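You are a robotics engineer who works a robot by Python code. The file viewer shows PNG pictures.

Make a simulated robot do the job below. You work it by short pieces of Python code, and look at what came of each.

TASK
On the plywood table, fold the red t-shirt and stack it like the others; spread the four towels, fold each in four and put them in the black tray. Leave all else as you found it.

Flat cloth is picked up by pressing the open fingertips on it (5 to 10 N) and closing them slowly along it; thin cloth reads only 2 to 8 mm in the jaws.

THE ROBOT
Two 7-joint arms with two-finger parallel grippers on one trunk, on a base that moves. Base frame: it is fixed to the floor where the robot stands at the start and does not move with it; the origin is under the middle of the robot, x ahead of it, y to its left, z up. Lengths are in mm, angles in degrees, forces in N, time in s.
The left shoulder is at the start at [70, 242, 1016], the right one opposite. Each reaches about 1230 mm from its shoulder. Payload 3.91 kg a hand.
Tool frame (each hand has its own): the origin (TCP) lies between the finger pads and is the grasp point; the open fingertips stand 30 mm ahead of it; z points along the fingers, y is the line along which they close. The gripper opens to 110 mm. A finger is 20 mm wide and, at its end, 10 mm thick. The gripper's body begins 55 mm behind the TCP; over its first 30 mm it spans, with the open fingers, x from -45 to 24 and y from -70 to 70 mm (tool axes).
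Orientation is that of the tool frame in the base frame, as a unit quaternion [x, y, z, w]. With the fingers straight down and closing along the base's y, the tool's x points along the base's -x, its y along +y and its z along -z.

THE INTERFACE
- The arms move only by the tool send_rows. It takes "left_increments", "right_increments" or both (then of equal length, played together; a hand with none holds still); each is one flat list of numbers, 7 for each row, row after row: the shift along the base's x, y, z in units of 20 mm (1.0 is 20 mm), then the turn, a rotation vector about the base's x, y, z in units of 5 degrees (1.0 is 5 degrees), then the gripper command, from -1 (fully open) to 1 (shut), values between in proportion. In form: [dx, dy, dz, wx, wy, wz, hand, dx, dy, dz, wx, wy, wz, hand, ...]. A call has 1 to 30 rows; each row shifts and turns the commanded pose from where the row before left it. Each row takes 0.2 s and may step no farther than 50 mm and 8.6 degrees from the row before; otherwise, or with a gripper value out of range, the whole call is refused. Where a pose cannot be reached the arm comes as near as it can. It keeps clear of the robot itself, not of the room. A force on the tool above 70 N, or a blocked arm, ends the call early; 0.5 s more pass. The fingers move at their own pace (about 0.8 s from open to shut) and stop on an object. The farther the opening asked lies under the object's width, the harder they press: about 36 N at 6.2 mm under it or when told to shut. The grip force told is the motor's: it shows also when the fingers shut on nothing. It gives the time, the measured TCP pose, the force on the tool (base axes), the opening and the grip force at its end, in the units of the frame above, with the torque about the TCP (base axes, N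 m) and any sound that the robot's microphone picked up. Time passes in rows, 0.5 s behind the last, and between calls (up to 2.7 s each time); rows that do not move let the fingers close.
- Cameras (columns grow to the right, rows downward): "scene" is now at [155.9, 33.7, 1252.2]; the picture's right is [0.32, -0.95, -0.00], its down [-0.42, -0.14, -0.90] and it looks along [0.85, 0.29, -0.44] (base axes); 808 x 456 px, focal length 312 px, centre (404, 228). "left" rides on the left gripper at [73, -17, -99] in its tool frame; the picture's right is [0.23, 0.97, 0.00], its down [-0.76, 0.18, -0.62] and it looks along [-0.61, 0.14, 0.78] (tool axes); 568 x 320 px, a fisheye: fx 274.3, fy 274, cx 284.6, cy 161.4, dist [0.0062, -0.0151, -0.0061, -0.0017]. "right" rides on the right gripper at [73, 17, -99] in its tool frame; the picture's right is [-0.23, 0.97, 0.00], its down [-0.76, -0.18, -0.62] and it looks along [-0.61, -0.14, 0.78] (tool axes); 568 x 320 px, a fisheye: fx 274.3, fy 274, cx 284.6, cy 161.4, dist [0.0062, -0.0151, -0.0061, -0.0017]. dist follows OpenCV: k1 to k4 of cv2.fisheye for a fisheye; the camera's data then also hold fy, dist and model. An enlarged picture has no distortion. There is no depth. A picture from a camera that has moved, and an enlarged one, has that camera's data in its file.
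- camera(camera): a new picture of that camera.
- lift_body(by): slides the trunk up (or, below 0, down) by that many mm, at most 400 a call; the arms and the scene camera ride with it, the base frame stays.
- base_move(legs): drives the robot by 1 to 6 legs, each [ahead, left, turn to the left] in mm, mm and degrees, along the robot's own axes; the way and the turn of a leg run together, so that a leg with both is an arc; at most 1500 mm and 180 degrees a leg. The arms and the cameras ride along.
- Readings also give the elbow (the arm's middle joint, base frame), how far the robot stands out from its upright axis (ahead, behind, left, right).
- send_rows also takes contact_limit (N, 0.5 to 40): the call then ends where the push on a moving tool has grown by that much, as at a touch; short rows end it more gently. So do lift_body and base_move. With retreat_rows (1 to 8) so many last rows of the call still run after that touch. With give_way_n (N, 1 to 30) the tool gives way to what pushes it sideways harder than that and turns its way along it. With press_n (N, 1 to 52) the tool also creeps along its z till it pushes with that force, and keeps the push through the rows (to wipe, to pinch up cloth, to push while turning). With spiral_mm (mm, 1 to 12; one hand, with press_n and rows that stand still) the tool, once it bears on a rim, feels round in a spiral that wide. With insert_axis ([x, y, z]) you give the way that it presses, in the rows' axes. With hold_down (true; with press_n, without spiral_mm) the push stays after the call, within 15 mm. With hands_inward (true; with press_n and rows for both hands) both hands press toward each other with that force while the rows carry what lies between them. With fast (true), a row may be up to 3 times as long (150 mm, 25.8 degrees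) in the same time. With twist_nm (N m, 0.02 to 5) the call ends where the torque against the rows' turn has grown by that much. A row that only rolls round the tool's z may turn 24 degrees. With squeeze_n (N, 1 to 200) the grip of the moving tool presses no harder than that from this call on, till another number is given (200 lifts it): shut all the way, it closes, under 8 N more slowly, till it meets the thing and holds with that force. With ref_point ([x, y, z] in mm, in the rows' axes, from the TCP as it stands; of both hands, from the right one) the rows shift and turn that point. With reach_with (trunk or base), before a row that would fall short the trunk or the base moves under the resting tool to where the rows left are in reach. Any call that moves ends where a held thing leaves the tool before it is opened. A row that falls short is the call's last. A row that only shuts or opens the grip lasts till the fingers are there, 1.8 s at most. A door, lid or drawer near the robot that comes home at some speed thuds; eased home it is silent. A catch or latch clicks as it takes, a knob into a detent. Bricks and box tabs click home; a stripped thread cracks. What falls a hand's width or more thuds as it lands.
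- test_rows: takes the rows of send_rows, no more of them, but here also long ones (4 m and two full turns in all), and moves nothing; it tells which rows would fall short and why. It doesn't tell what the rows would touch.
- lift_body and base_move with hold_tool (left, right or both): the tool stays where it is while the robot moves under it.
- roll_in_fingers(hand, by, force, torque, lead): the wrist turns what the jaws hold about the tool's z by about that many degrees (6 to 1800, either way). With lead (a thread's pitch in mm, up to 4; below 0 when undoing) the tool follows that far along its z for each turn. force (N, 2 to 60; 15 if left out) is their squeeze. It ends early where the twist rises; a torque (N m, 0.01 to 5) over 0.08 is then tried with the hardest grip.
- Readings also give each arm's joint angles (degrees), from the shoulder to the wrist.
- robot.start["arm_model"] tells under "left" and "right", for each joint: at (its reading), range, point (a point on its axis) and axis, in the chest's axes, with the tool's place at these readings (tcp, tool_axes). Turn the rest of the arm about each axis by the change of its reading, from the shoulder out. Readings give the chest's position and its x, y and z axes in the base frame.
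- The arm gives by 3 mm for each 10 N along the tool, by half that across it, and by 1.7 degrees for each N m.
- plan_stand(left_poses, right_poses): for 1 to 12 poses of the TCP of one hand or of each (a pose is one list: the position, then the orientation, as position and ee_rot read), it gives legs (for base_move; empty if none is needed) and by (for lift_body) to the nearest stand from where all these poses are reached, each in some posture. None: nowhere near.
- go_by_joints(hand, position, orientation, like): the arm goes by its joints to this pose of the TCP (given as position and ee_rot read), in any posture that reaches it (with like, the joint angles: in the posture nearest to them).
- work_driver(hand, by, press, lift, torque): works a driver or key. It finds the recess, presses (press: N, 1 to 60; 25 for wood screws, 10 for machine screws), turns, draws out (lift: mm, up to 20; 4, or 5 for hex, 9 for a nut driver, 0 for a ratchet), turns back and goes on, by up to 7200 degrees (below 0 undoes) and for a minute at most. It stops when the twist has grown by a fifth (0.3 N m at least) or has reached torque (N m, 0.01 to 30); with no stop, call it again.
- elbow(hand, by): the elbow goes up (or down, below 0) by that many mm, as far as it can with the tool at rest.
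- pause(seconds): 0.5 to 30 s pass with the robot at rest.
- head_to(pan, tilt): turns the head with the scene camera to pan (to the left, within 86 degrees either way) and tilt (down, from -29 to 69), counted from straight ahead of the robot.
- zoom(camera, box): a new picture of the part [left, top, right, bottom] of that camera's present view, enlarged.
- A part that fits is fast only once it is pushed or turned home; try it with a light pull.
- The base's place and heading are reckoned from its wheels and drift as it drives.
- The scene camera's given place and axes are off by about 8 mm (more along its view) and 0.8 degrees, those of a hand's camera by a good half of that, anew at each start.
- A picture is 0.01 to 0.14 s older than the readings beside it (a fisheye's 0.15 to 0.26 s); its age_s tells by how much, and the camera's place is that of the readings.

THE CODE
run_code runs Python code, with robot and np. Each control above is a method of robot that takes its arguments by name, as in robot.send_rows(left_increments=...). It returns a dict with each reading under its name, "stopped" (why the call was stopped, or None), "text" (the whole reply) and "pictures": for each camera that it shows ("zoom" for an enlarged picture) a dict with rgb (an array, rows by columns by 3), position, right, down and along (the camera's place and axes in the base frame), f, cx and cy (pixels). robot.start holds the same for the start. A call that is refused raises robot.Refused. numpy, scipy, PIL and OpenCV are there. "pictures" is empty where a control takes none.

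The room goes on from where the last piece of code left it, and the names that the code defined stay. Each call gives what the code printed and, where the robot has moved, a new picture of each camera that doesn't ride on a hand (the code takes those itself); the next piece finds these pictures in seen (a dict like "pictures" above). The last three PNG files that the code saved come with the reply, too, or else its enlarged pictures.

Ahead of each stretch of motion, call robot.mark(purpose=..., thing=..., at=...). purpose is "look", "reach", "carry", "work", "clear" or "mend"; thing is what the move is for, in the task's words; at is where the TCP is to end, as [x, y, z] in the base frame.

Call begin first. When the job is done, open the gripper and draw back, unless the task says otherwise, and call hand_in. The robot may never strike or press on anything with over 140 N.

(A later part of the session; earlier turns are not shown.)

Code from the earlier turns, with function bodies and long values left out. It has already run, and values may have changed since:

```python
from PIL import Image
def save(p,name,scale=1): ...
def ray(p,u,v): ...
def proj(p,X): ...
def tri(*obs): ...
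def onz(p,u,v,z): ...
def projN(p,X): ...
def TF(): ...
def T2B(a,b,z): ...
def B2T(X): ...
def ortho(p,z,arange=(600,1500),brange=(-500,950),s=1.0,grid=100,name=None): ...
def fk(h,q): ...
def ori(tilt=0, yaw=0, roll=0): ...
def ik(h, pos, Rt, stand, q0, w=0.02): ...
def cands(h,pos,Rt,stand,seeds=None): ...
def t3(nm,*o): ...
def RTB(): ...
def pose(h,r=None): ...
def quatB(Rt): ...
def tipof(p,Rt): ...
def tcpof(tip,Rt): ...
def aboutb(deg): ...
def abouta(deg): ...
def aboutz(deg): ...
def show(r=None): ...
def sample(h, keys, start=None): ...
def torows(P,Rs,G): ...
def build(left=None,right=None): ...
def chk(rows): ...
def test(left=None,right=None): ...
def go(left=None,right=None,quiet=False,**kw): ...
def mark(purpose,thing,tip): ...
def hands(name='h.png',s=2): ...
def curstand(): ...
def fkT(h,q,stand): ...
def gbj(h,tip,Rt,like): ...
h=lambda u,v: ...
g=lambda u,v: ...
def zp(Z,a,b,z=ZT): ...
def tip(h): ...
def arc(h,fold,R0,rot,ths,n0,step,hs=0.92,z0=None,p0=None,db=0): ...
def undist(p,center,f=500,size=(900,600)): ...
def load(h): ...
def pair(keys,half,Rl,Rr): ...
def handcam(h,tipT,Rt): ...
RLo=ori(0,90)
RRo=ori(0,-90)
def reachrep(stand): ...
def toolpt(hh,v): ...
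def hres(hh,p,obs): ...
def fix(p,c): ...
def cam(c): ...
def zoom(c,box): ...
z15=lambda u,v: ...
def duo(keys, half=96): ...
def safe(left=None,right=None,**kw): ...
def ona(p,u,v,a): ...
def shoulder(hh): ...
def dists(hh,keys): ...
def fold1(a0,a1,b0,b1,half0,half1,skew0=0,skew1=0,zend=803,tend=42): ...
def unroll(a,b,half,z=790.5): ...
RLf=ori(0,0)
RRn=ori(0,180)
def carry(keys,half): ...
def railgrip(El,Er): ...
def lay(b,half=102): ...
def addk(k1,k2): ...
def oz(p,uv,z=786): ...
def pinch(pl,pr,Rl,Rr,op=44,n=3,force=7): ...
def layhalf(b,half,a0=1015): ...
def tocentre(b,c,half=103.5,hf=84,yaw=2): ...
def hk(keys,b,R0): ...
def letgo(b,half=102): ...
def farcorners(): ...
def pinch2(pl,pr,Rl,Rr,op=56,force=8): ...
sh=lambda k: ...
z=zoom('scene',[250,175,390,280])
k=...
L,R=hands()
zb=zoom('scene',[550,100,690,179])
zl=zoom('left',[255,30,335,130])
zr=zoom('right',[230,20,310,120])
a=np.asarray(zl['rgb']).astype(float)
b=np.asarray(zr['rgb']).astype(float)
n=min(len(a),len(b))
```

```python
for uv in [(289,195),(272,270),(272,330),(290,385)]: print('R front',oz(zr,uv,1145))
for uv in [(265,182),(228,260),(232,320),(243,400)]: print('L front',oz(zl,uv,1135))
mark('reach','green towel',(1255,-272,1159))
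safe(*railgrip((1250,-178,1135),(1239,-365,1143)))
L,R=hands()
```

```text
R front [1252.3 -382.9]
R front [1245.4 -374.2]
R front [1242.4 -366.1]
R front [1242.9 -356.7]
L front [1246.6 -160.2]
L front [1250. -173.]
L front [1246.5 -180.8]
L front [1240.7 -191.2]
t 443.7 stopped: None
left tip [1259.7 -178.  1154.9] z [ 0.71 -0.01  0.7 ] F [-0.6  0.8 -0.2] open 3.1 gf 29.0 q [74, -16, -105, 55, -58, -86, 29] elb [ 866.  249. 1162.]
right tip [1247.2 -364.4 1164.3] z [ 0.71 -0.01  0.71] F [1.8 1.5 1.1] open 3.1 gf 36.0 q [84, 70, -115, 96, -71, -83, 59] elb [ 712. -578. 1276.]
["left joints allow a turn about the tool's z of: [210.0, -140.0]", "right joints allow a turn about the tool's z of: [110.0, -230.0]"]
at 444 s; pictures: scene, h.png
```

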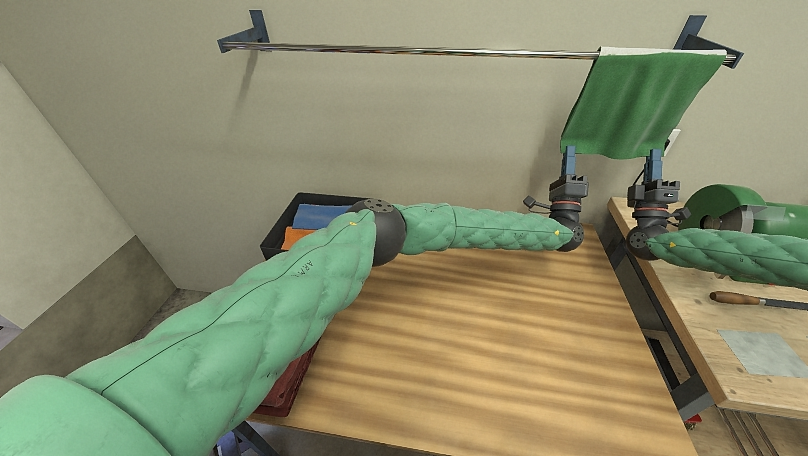

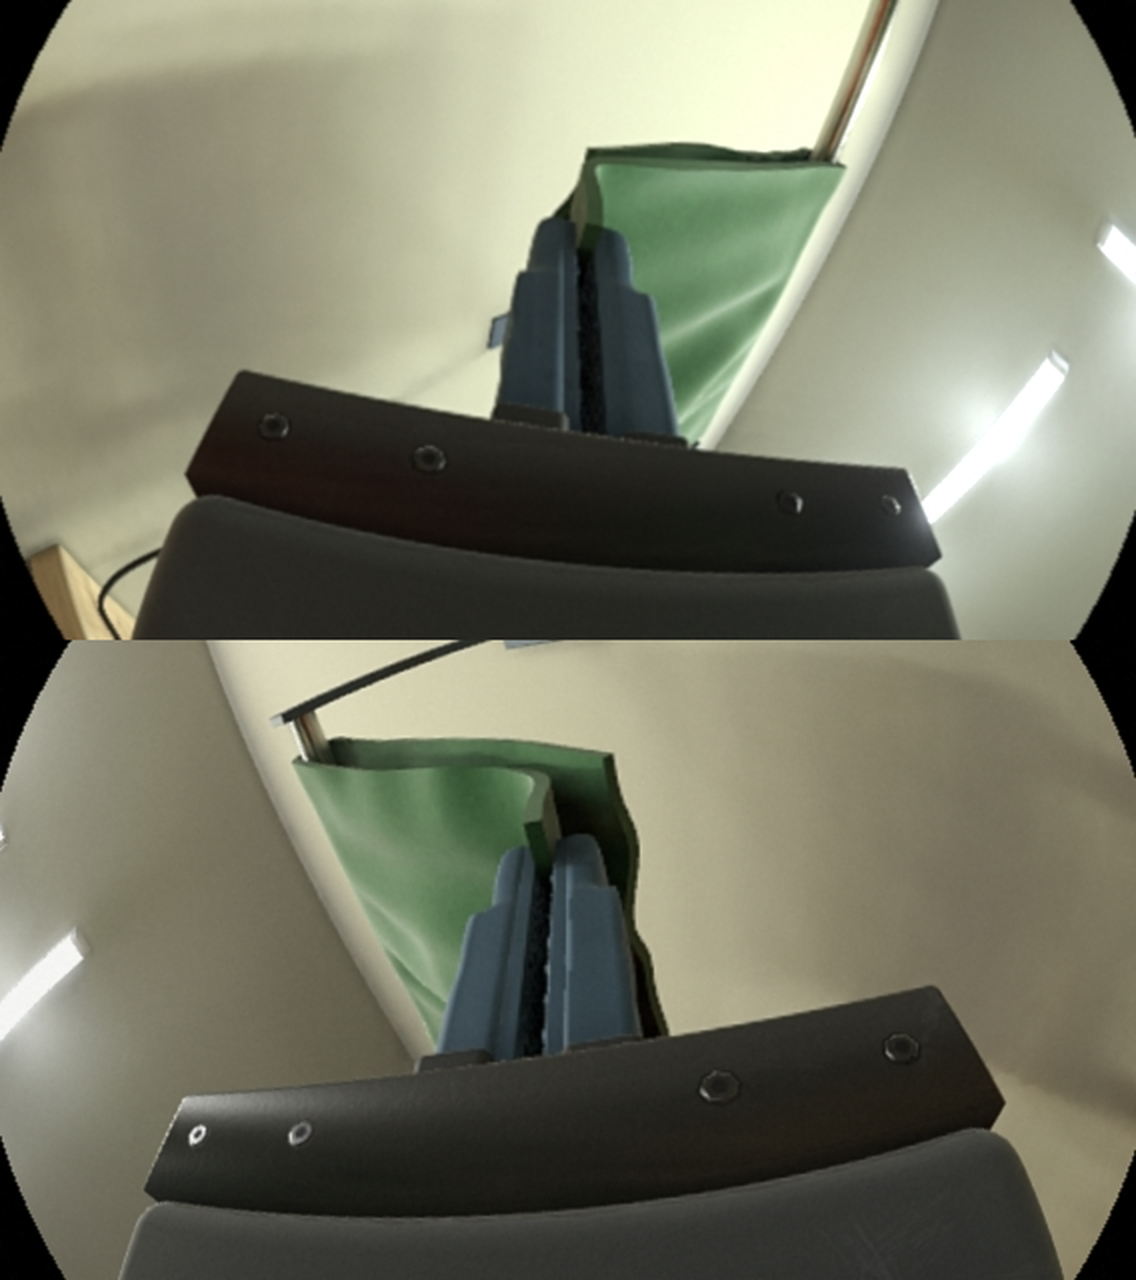

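```python
k=duo([(3,(1195,-270,1170),113),(6,(1112,-264,1230),90),(10,(1015,-248,1330),58),(13,(945,-220,1405),38)],half=97)
print(dists('left',k[0]),dists('right',k[1]))
mark('carry','green towel',(945,-220,1405))
safe(*k)
```

```text
[963. 926. 889. 852. 814. 777. 746. 723. 708. 700. 697. 697. 698. 702.] [762. 725. 688. 649. 606. 559. 521. 493. 475. 468. 470. 474. 484. 497.]
t 447.6 stopped: None
left tip [ 944.5 -120.5 1405.8] z [ 0.62  0.   -0.78] F [ 0.1 -0.3 -0.1] open 2.9 gf 26.7 q [98, -7, -66, 104, 62, -116, 0] elb [ 894.  342. 1401.]
right tip [ 945.3 -314.9 1405.2] z [ 0.62  0.01 -0.78] F [0.4 1.1 0.2] open 2.9 gf 36.0 q [97, 91, -58, 132, 87, -93, -43] elb [ 526. -650. 1337.]
["left joints allow a turn about the tool's z of: [180.0, -170.0]", "right joints allow a turn about the tool's z of: [210.0, -120.0]"]
at 448 s; pictures: scene
```

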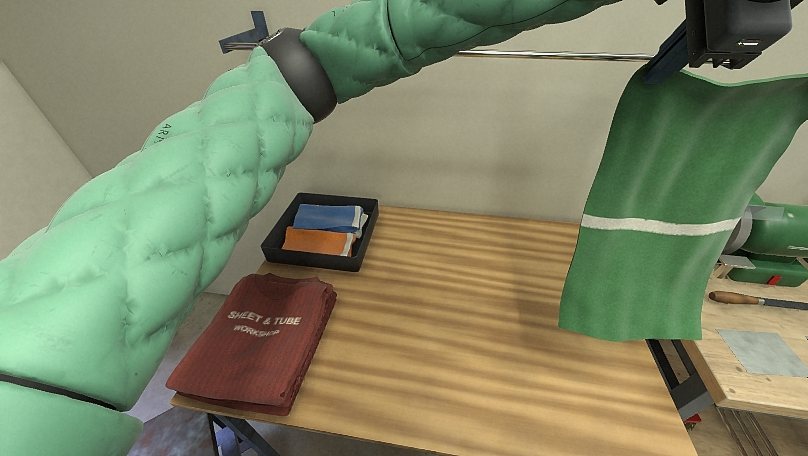

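```python
k=duo([(3,(972,-175,1392),39),(10,(1105,35,1318),45),(15,(1178,148,1274),49),(19,(1196,175,1262),50)],half=102.5)
mark('carry','green towel',(1196,175,1262))
safe(*k)
p1=cam('scene');save(p1,'s1.png')
mark('work','green towel',(738,175,800))
safe(*lay(175,102.5))
p=cam('scene');ortho(p,787,(650,1300),(-100,450),1.5,50,'o.png')
```

```text
t 452.3 stopped: None
left tip [1196.3  277.3 1261. ] z [ 0.76 -0.   -0.65] F [-0.1 -2.5  0. ] open 2.9 gf 27.6 q [93, 36, -83, 109, 49, -76, -22] elb [ 773.  711. 1346.]
right tip [1195.6   73.  1262. ] z [ 0.76  0.   -0.65] F [0.8 3.3 0.3] open 2.9 gf 35.7 q [87, 44, -75, 115, 44, -90, -16] elb [ 891. -400. 1302.]
["left joints allow a turn about the tool's z of: [180.0, -260.0]", "right joints allow a turn about the tool's z of: [260.0, -190.0]"]
t 457.3 stopped: None
left tip [736.3 277.7 801.1] z [ 0.64  0.01 -0.76] F [-0.1 -1.6 -0.1] open 2.9 gf 27.1 q [54, 45, -114, 140, -4, -89, 10] elb [ 624.  765. 1068.]
right tip [737.1  73.  800.8] z [ 0.64 -0.   -0.76] F [1.1 3.  0.4] open 2.9 gf 36.1 q [48, 40, -110, 140, -4, -106, 21] elb [ 788. -385. 1010.]
["left joints allow a turn about the tool's z of: [210.0, -250.0]", "right joints allow a turn about the tool's z of: [230.0, -230.0]"]
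at 457 s; pictures: scene, s1.png, o.png
```

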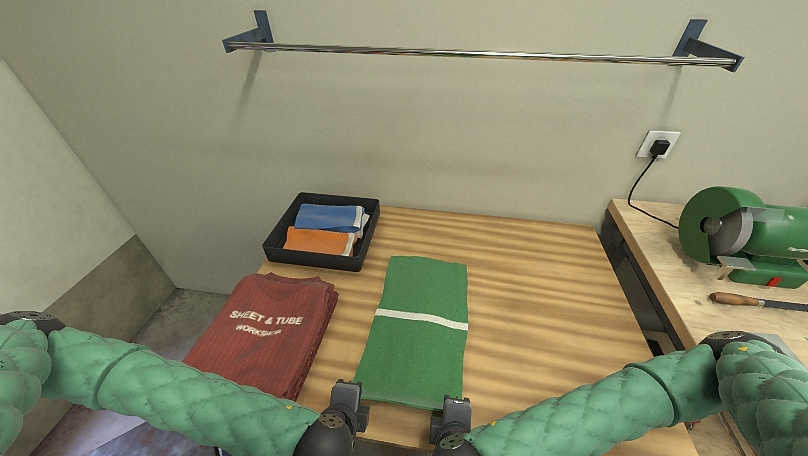

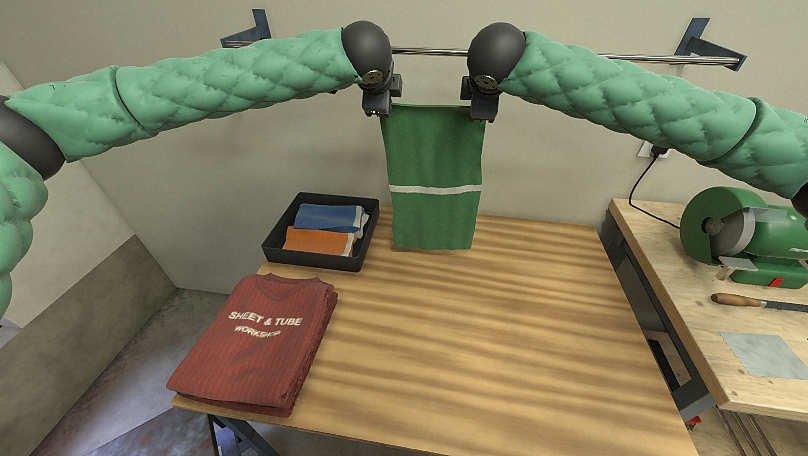

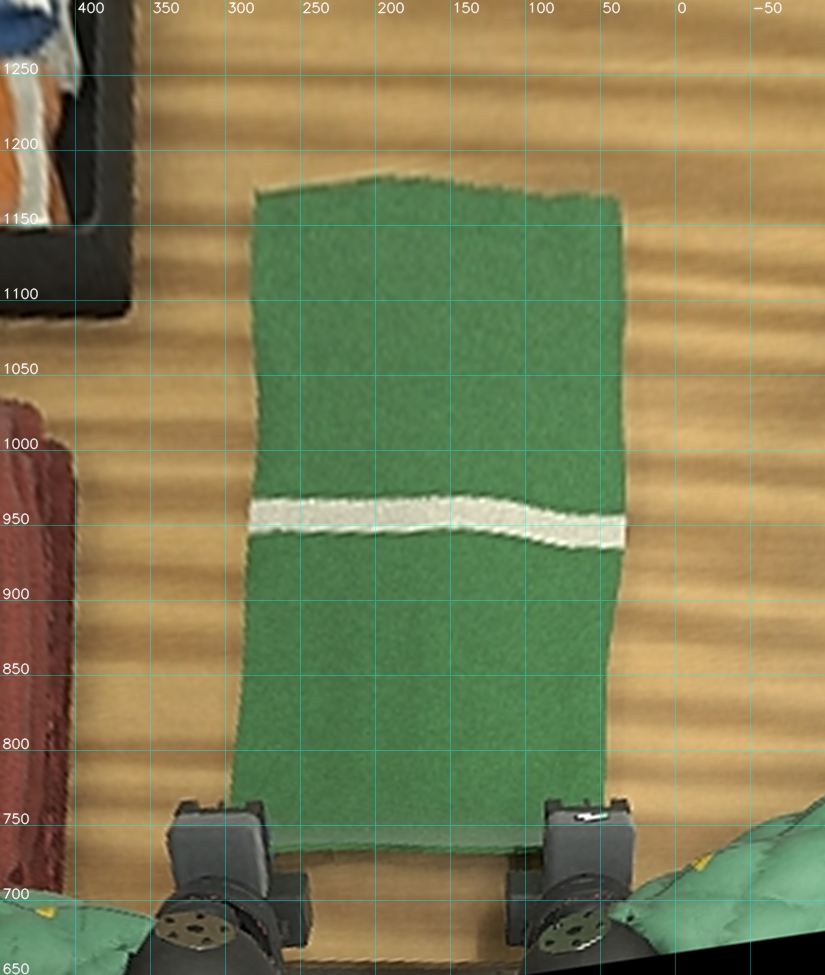

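```python
k=addk(letgo(175,102.5),duo([(10,(810,171,848),24,36),(13,(895,162,858),8,44),(15,(944,159,850),0,44)],half=104))
mark('clear','green towel',(724,175,820))
safe(*k)
p=cam('scene');ortho(p,787,(650,1300),(-100,450),1.5,50,'o.png');L,R=hands()
```

```text
t 461.8 stopped: None
left tip [945.5 261.8 849.2] z [ 0.  0. -1.] F [ 0.  -0.2  0.2] open 44.5 gf 0.0 q [72, 36, -96, 114, 69, -81, -19] elb [ 745.  714. 1170.]
right tip [944.8  51.6 848.5] z [ 0.  0. -1.] F [-0.2  0.3  0.1] open 44.2 gf 0.0 q [62, 47, -86, 120, 64, -85, -8] elb [ 828. -435. 1132.]
["left joints allow a turn about the tool's z of: [160.0, -210.0]", "right joints allow a turn about the tool's z of: [200.0, -170.0]"]
at 462 s; pictures: scene, o.png, h.png
```

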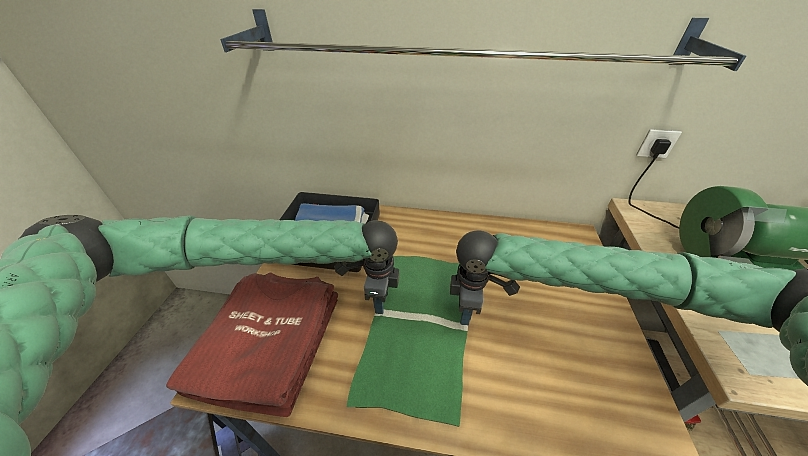

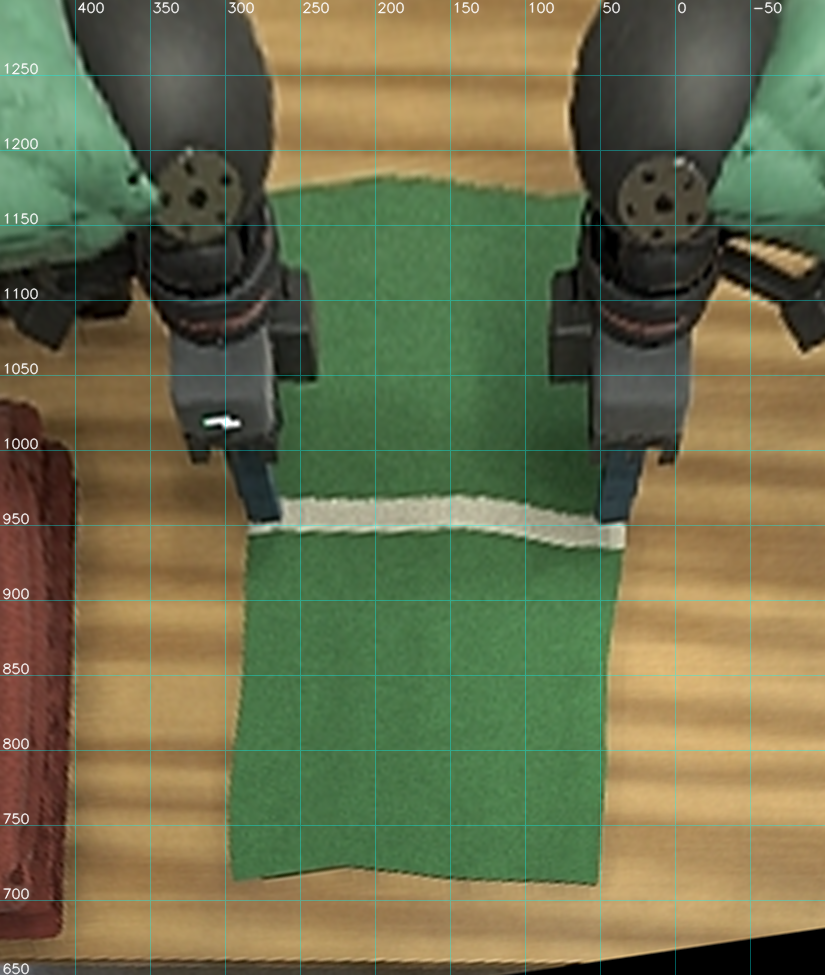

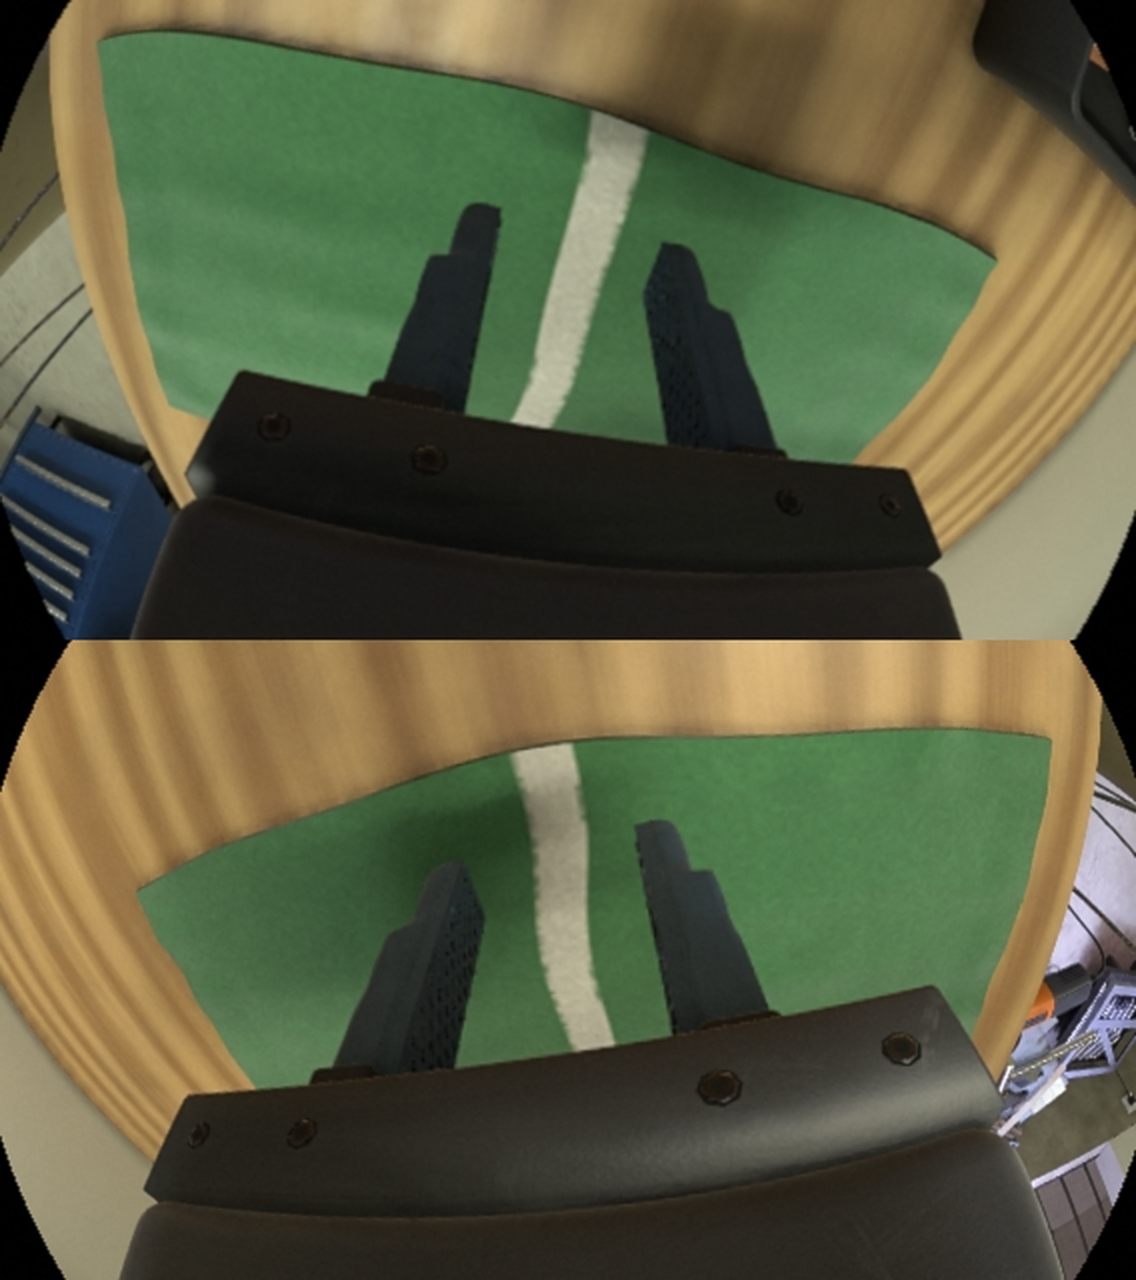

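```python
zz=787
ln,lf,ls=oz(L,h(98,41),zz),oz(L,h(997,261),zz),oz(L,h(592,111),zz)
rn,rf,rs=oz(R,g(1052,740),zz),oz(R,g(137,889),zz),oz(R,g(573,742),zz)
print(ln,lf,ls,(ln+lf)/2);print(rn,rf,rs,(rn+rf)/2)
pl=((ln[0]+lf[0])/4+ls[0]/2+4,ls[1]-20,786);pr=((rn[0]+rf[0])/4+rs[0]/2+4,rs[1]+20,786);print(pl,pr)
mark('reach','green towel',((pl[0]+pr[0])/2,159,784))
pinch2(pl,pr,RLo,RRo,op=44,force=7)
L,R=hands()
```

```text
[726.1 295.6] [1164.5  277.3] [946.4 284. ] [945.3  286.45]
[712.9  52.9] [1161.8   32.9] [934.4  33.4] [937.35  42.9 ]
(np.float64(949.8499999999999), np.float64(264.0), 786) (np.float64(939.875), np.float64(53.4), 786)
t 464.1 stopped: None
left tip [949.9 263.5 783.8] z [-0.   -0.01 -1.  ] F [ 0.3 -0.4  6.6] open 43.9 gf 0.0 q [68, 35, -98, 109, 66, -76, -20] elb [ 742.  704. 1140.]
right tip [940.3  54.  783.8] z [ 0.  0. -1.] F [-0.7  0.2  7.2] open 44.2 gf 0.0 q [58, 46, -88, 116, 60, -81, -9] elb [ 820. -427. 1102.]
["left joints allow a turn about the tool's z of: [160.0, -230.0]", "right joints allow a turn about the tool's z of: [210.0, -170.0]"]
t 468.3 stopped: None
left tip [949.9 263.6 783.8] z [ 0.01 -0.   -1.  ] F [ 1.7 -0.5  6.1] open 4.4 gf 35.8 q [68, 35, -98, 109, 65, -76, -20] elb [ 742.  704. 1139.]
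right tip [940.2  54.1 783.6] z [ 0. -0. -1.] F [-1.2  0.2  9.6] open 4.4 gf 35.8 q [58, 46, -88, 116, 60, -81, -9] elb [ 820. -426. 1101.]
["left joints allow a turn about the tool's z of: [160.0, -230.0]", "right joints allow a turn about the tool's z of: [210.0, -170.0]"]
at 468 s; pictures: scene, h.png
```

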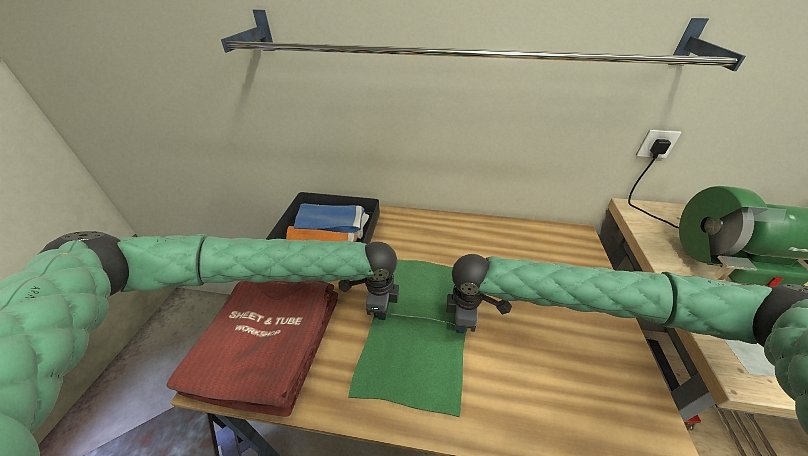

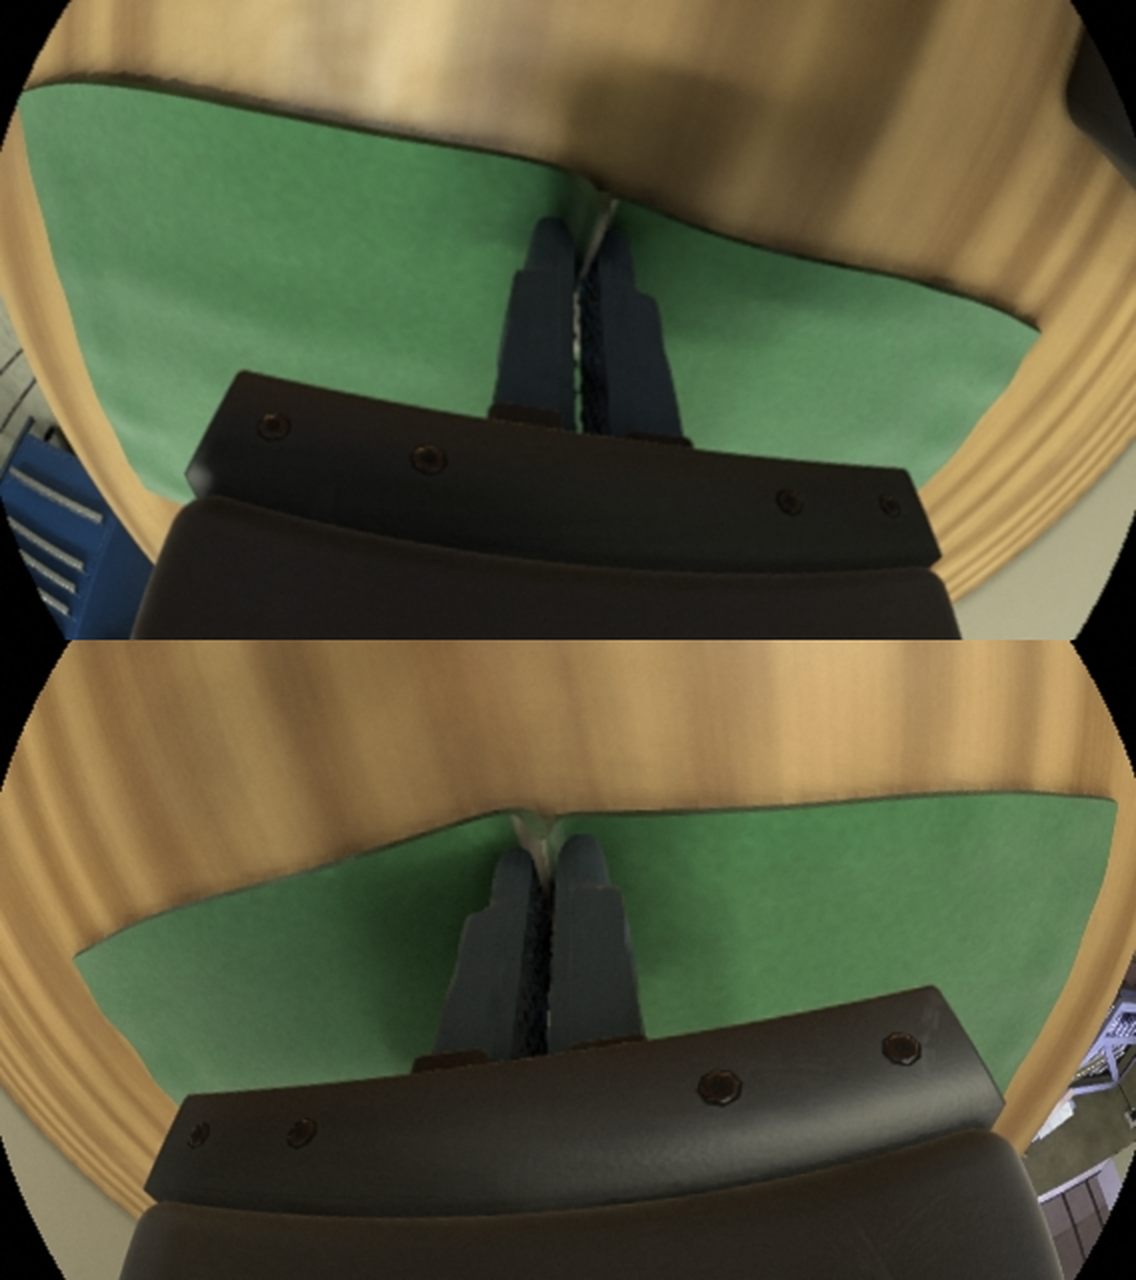

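```python
k=duo([(4,(955,162,865),2),(8,(990,169,975),8),(11,(1015,172,1022),12)],half=104.5)
k=([(1,tip('left')+[0,0,4],RLo)]+k[0],[(1,tip('right')+[0,0,4],RRo)]+k[1])
mark('work','green towel',(770,172,799))
r=safe(*k)
if not r['stopped'] and min(r['left_opening'],r['right_opening'])>2.5:
    safe(*layhalf(172,104.5))
    p=cam('scene');ortho(p,790,(650,1100),(-50,400),2,50,'o.png');L,R=hands();farcorners()
```

```text
t 470.9 stopped: None
left tip [1014.9  276.7 1019.6] z [ 0.2  -0.   -0.98] F [ 0.2 -0.5 -0.3] open 4.4 gf 36.2 q [82, 39, -89, 117, 71, -85, -20] elb [ 751.  732. 1254.]
right tip [1014.9   66.9 1019.4] z [ 0.21 -0.   -0.98] F [ 0.2  0.8 -0.4] open 4.4 gf 35.8 q [73, 46, -79, 123, 67, -94, -7] elb [ 862. -423. 1204.]
["left joints allow a turn about the tool's z of: [150.0, -210.0]", "right joints allow a turn about the tool's z of: [190.0, -170.0]"]
t 475.2 stopped: None
left tip [769.8 276.2 798.7] z [ 0.64  0.01 -0.76] F [ 0.3 -0.2  0.3] open 4.4 gf 36.1 q [56, 45, -112, 138, -1, -86, 10] elb [ 636.  763. 1077.]
right tip [769.8  68.5 799.1] z [ 0.64  0.01 -0.76] F [0.6 1.3 0.3] open 4.4 gf 36.0 q [49, 42, -108, 139, -2, -101, 20] elb [ 790. -402. 1028.]
["left joints allow a turn about the tool's z of: [210.0, -250.0]", "right joints allow a turn about the tool's z of: [230.0, -230.0]"]
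at 475 s; pictures: scene, o.png, h.png, zz.png
```

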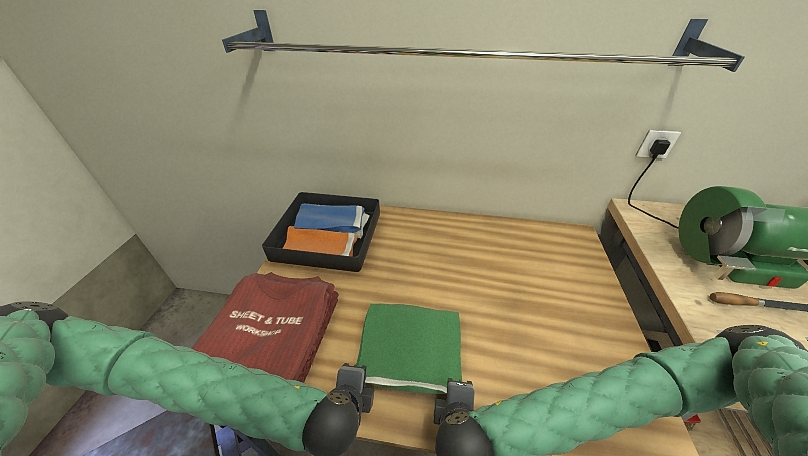

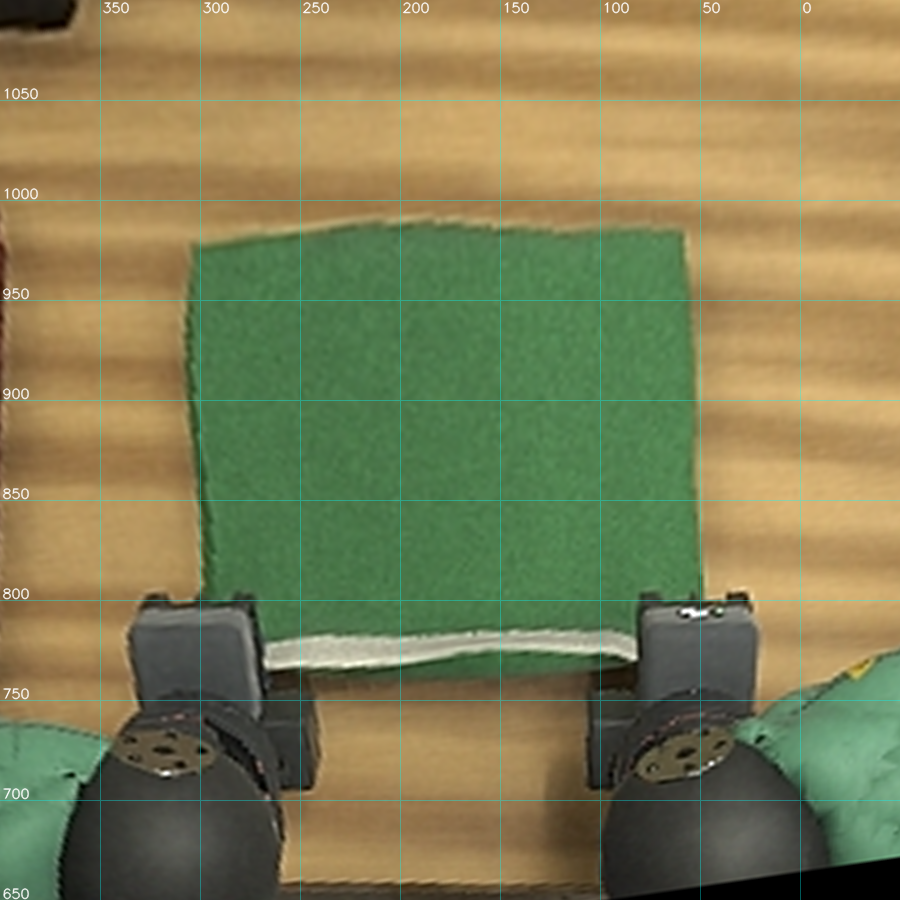

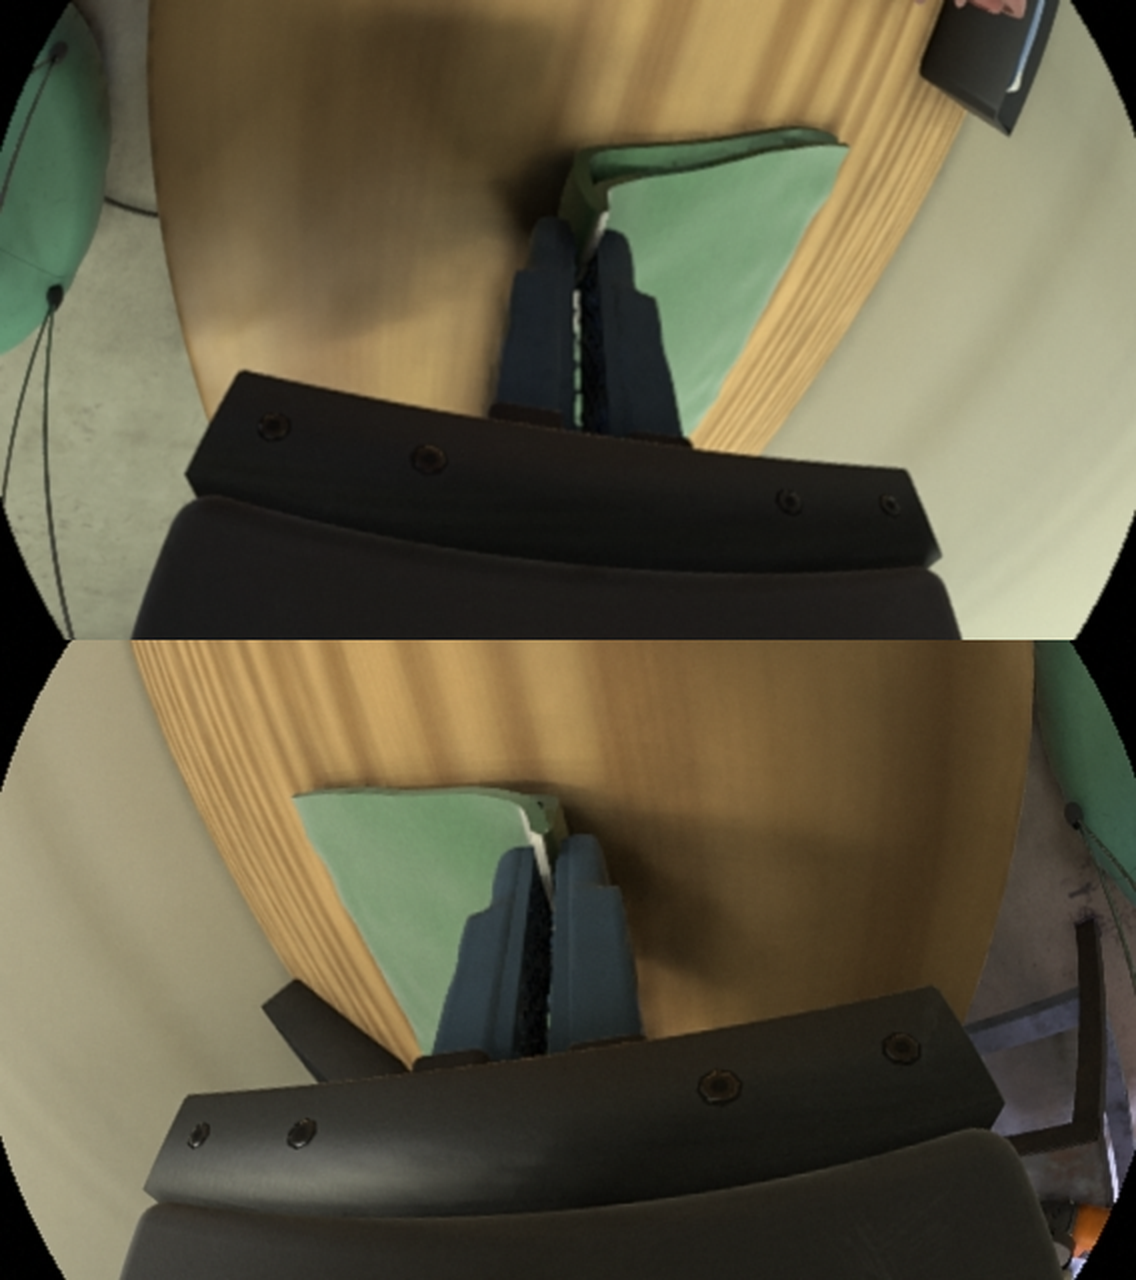

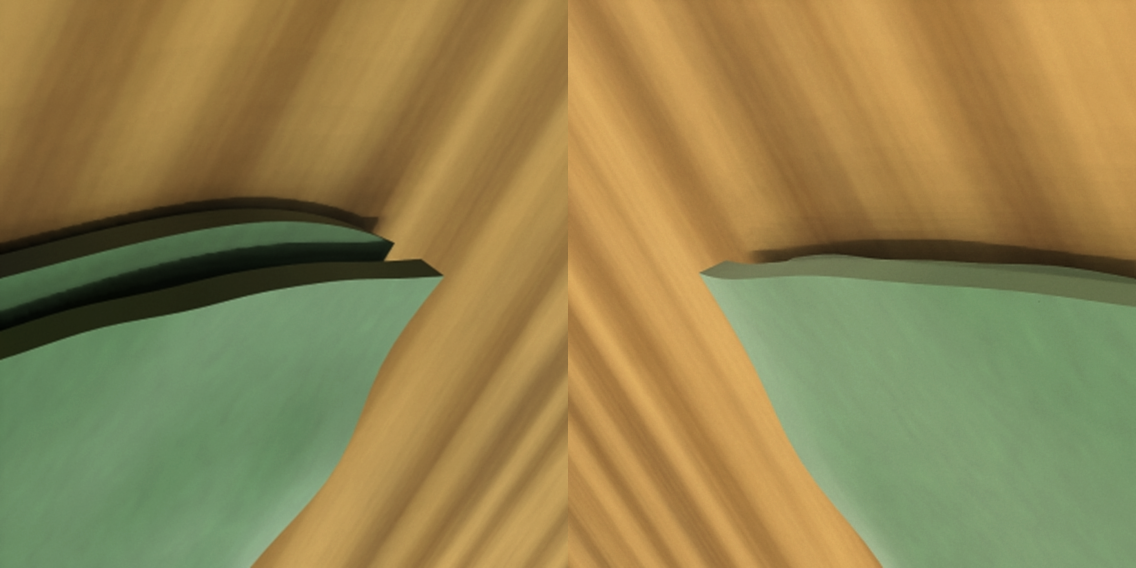

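```python
k=tocentre(172,(868,185),half=104.5)
mark('reach','green towel',(868,185,845))
safe(*k)
p=cam('scene');ortho(p,790,(650,1100),(-50,400),2,50,'o.png');L,R=hands()
```

```text
t 479.4 stopped: None
left tip [952.  187.5 844.6] z [-0.  0. -1.] F [ 0.3 -0.2  0.1] open 54.1 gf 0.0 q [84, 26, -111, 110, 76, -70, -99] elb [ 822.  637. 1250.]
right tip [784.2 181.8 844.7] z [-0.  0. -1.] F [ 0.1  0.2 -0.1] open 54.1 gf 0.0 q [46, 31, -79, 129, 52, -102, 96] elb [ 816. -312.  989.]
["left joints allow a turn about the tool's z of: [70.0, -300.0]", "right joints allow a turn about the tool's z of: [90.0, -300.0]"]
at 479 s; pictures: scene, o.png, h.png
```

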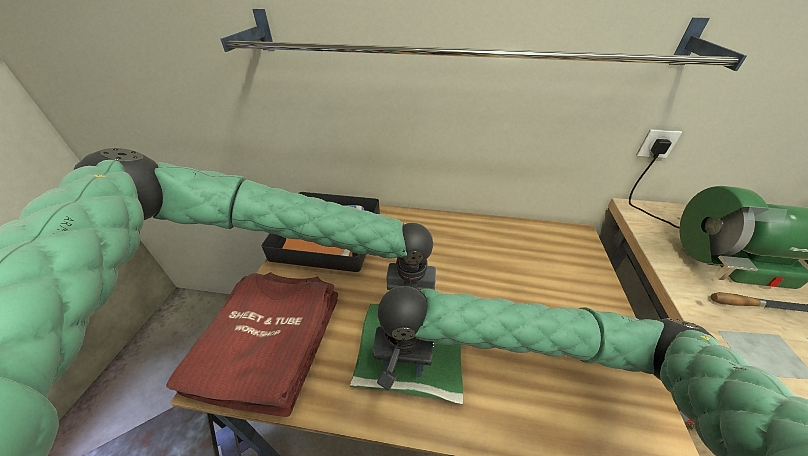

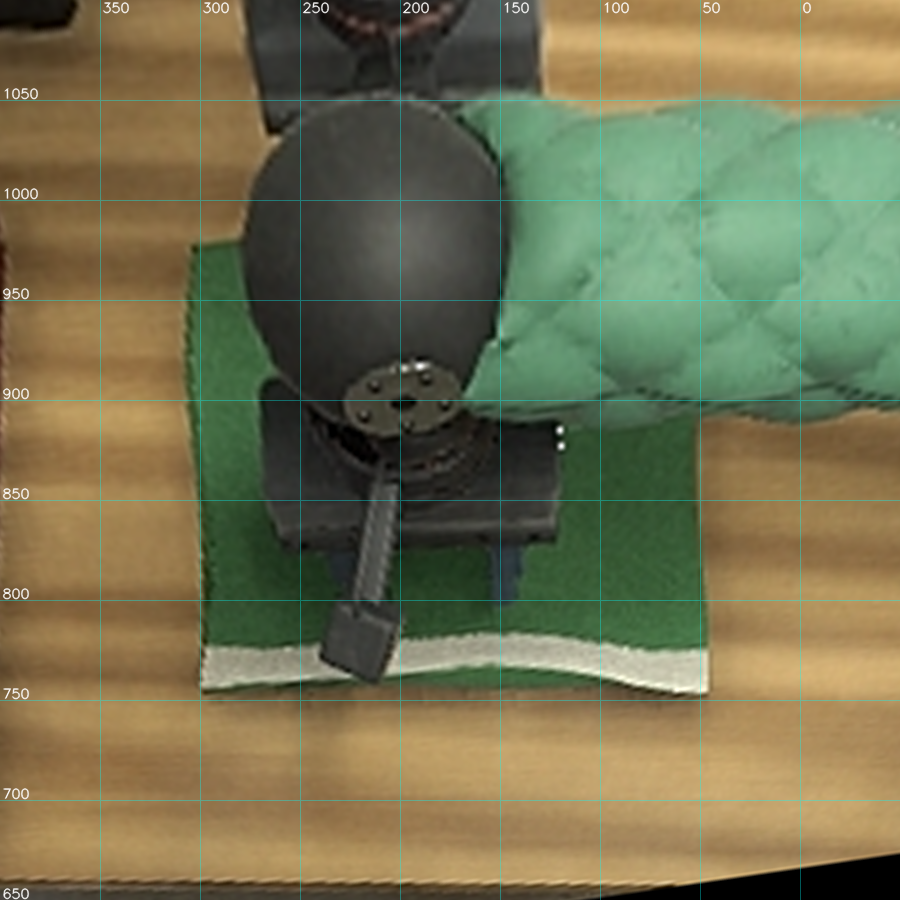

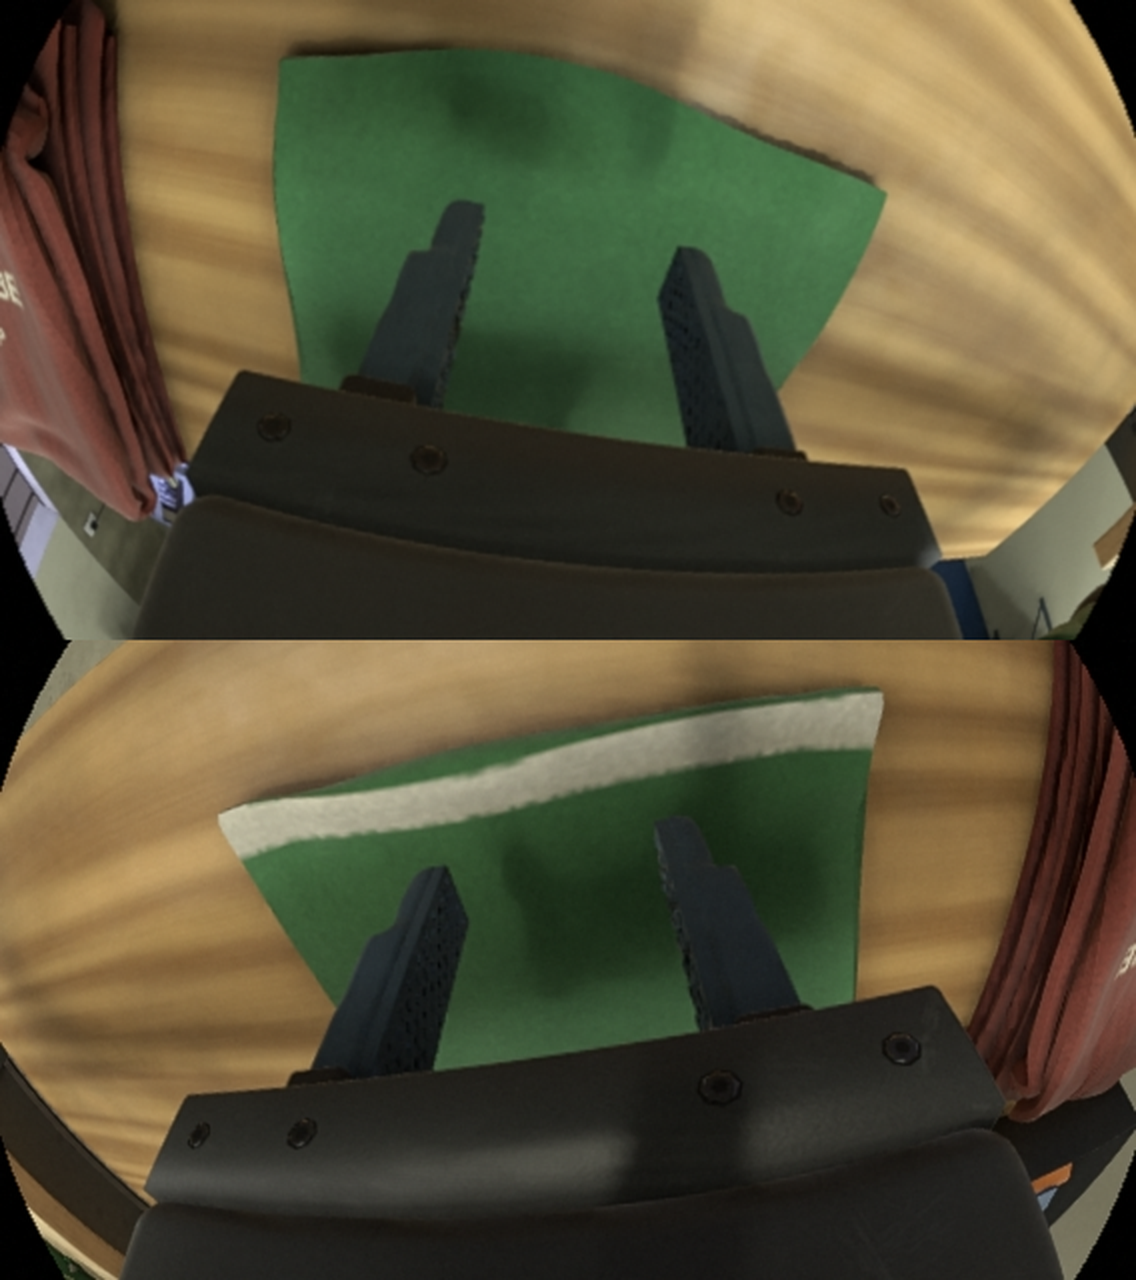

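```python
fl,fr,nl,nr=oz(L,h(280,60),791),oz(L,h(886,194),791),oz(R,g(882,691),796),oz(R,g(218,817),796)
print(fl,fr,nl,nr,(fl+fr)/2,(nl+nr)/2)
bl=(fl[1]+fr[1])/2+11;br=(nl[1]+nr[1])/2+9
mark('reach','green towel',(868,(bl+br)/2,788))
pinch2((951,bl,789),(785,br,790),aboutz(2)@RLf,aboutz(2)@RRn)
L,R=hands()
```

```text
[972.5 302.6] [981.5  67.9] [754.8 303.2] [752.9  49.5] [977.   185.25] [753.85 176.35]
t 481.5 stopped: None
left tip [951.6 196.3 787.1] z [-0.  0. -1.] F [-0.8  0.3  6.5] open 54.1 gf 0.1 q [80, 26, -113, 107, 72, -67, -100] elb [ 817.  635. 1215.]
right tip [785.2 185.1 787.9] z [-0.  0. -1.] F [ 0.7 -0.4  7.9] open 54.1 gf 0.0 q [44, 31, -81, 124, 48, -98, 93] elb [ 797. -314.  970.]
["left joints allow a turn about the tool's z of: [70.0, -310.0]", "right joints allow a turn about the tool's z of: [100.0, -300.0]"]
t 488.9 stopped: None
left tip [951.2 196.1 788. ] z [-0. -0. -1.] F [-4.4  1.5  9.3] open 9.1 gf 32.7 q [80, 26, -112, 107, 72, -67, -100] elb [ 816.  636. 1214.]
right tip [785.9 185.1 787.6] z [ 0. -0. -1.] F [ 3.3 -1.   7.3] open 8.1 gf 19.6 q [44, 31, -81, 124, 48, -98, 93] elb [ 798. -314.  970.]
["left joints allow a turn about the tool's z of: [70.0, -310.0]", "right joints allow a turn about the tool's z of: [100.0, -300.0]"]
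at 489 s; pictures: scene, h.png
```

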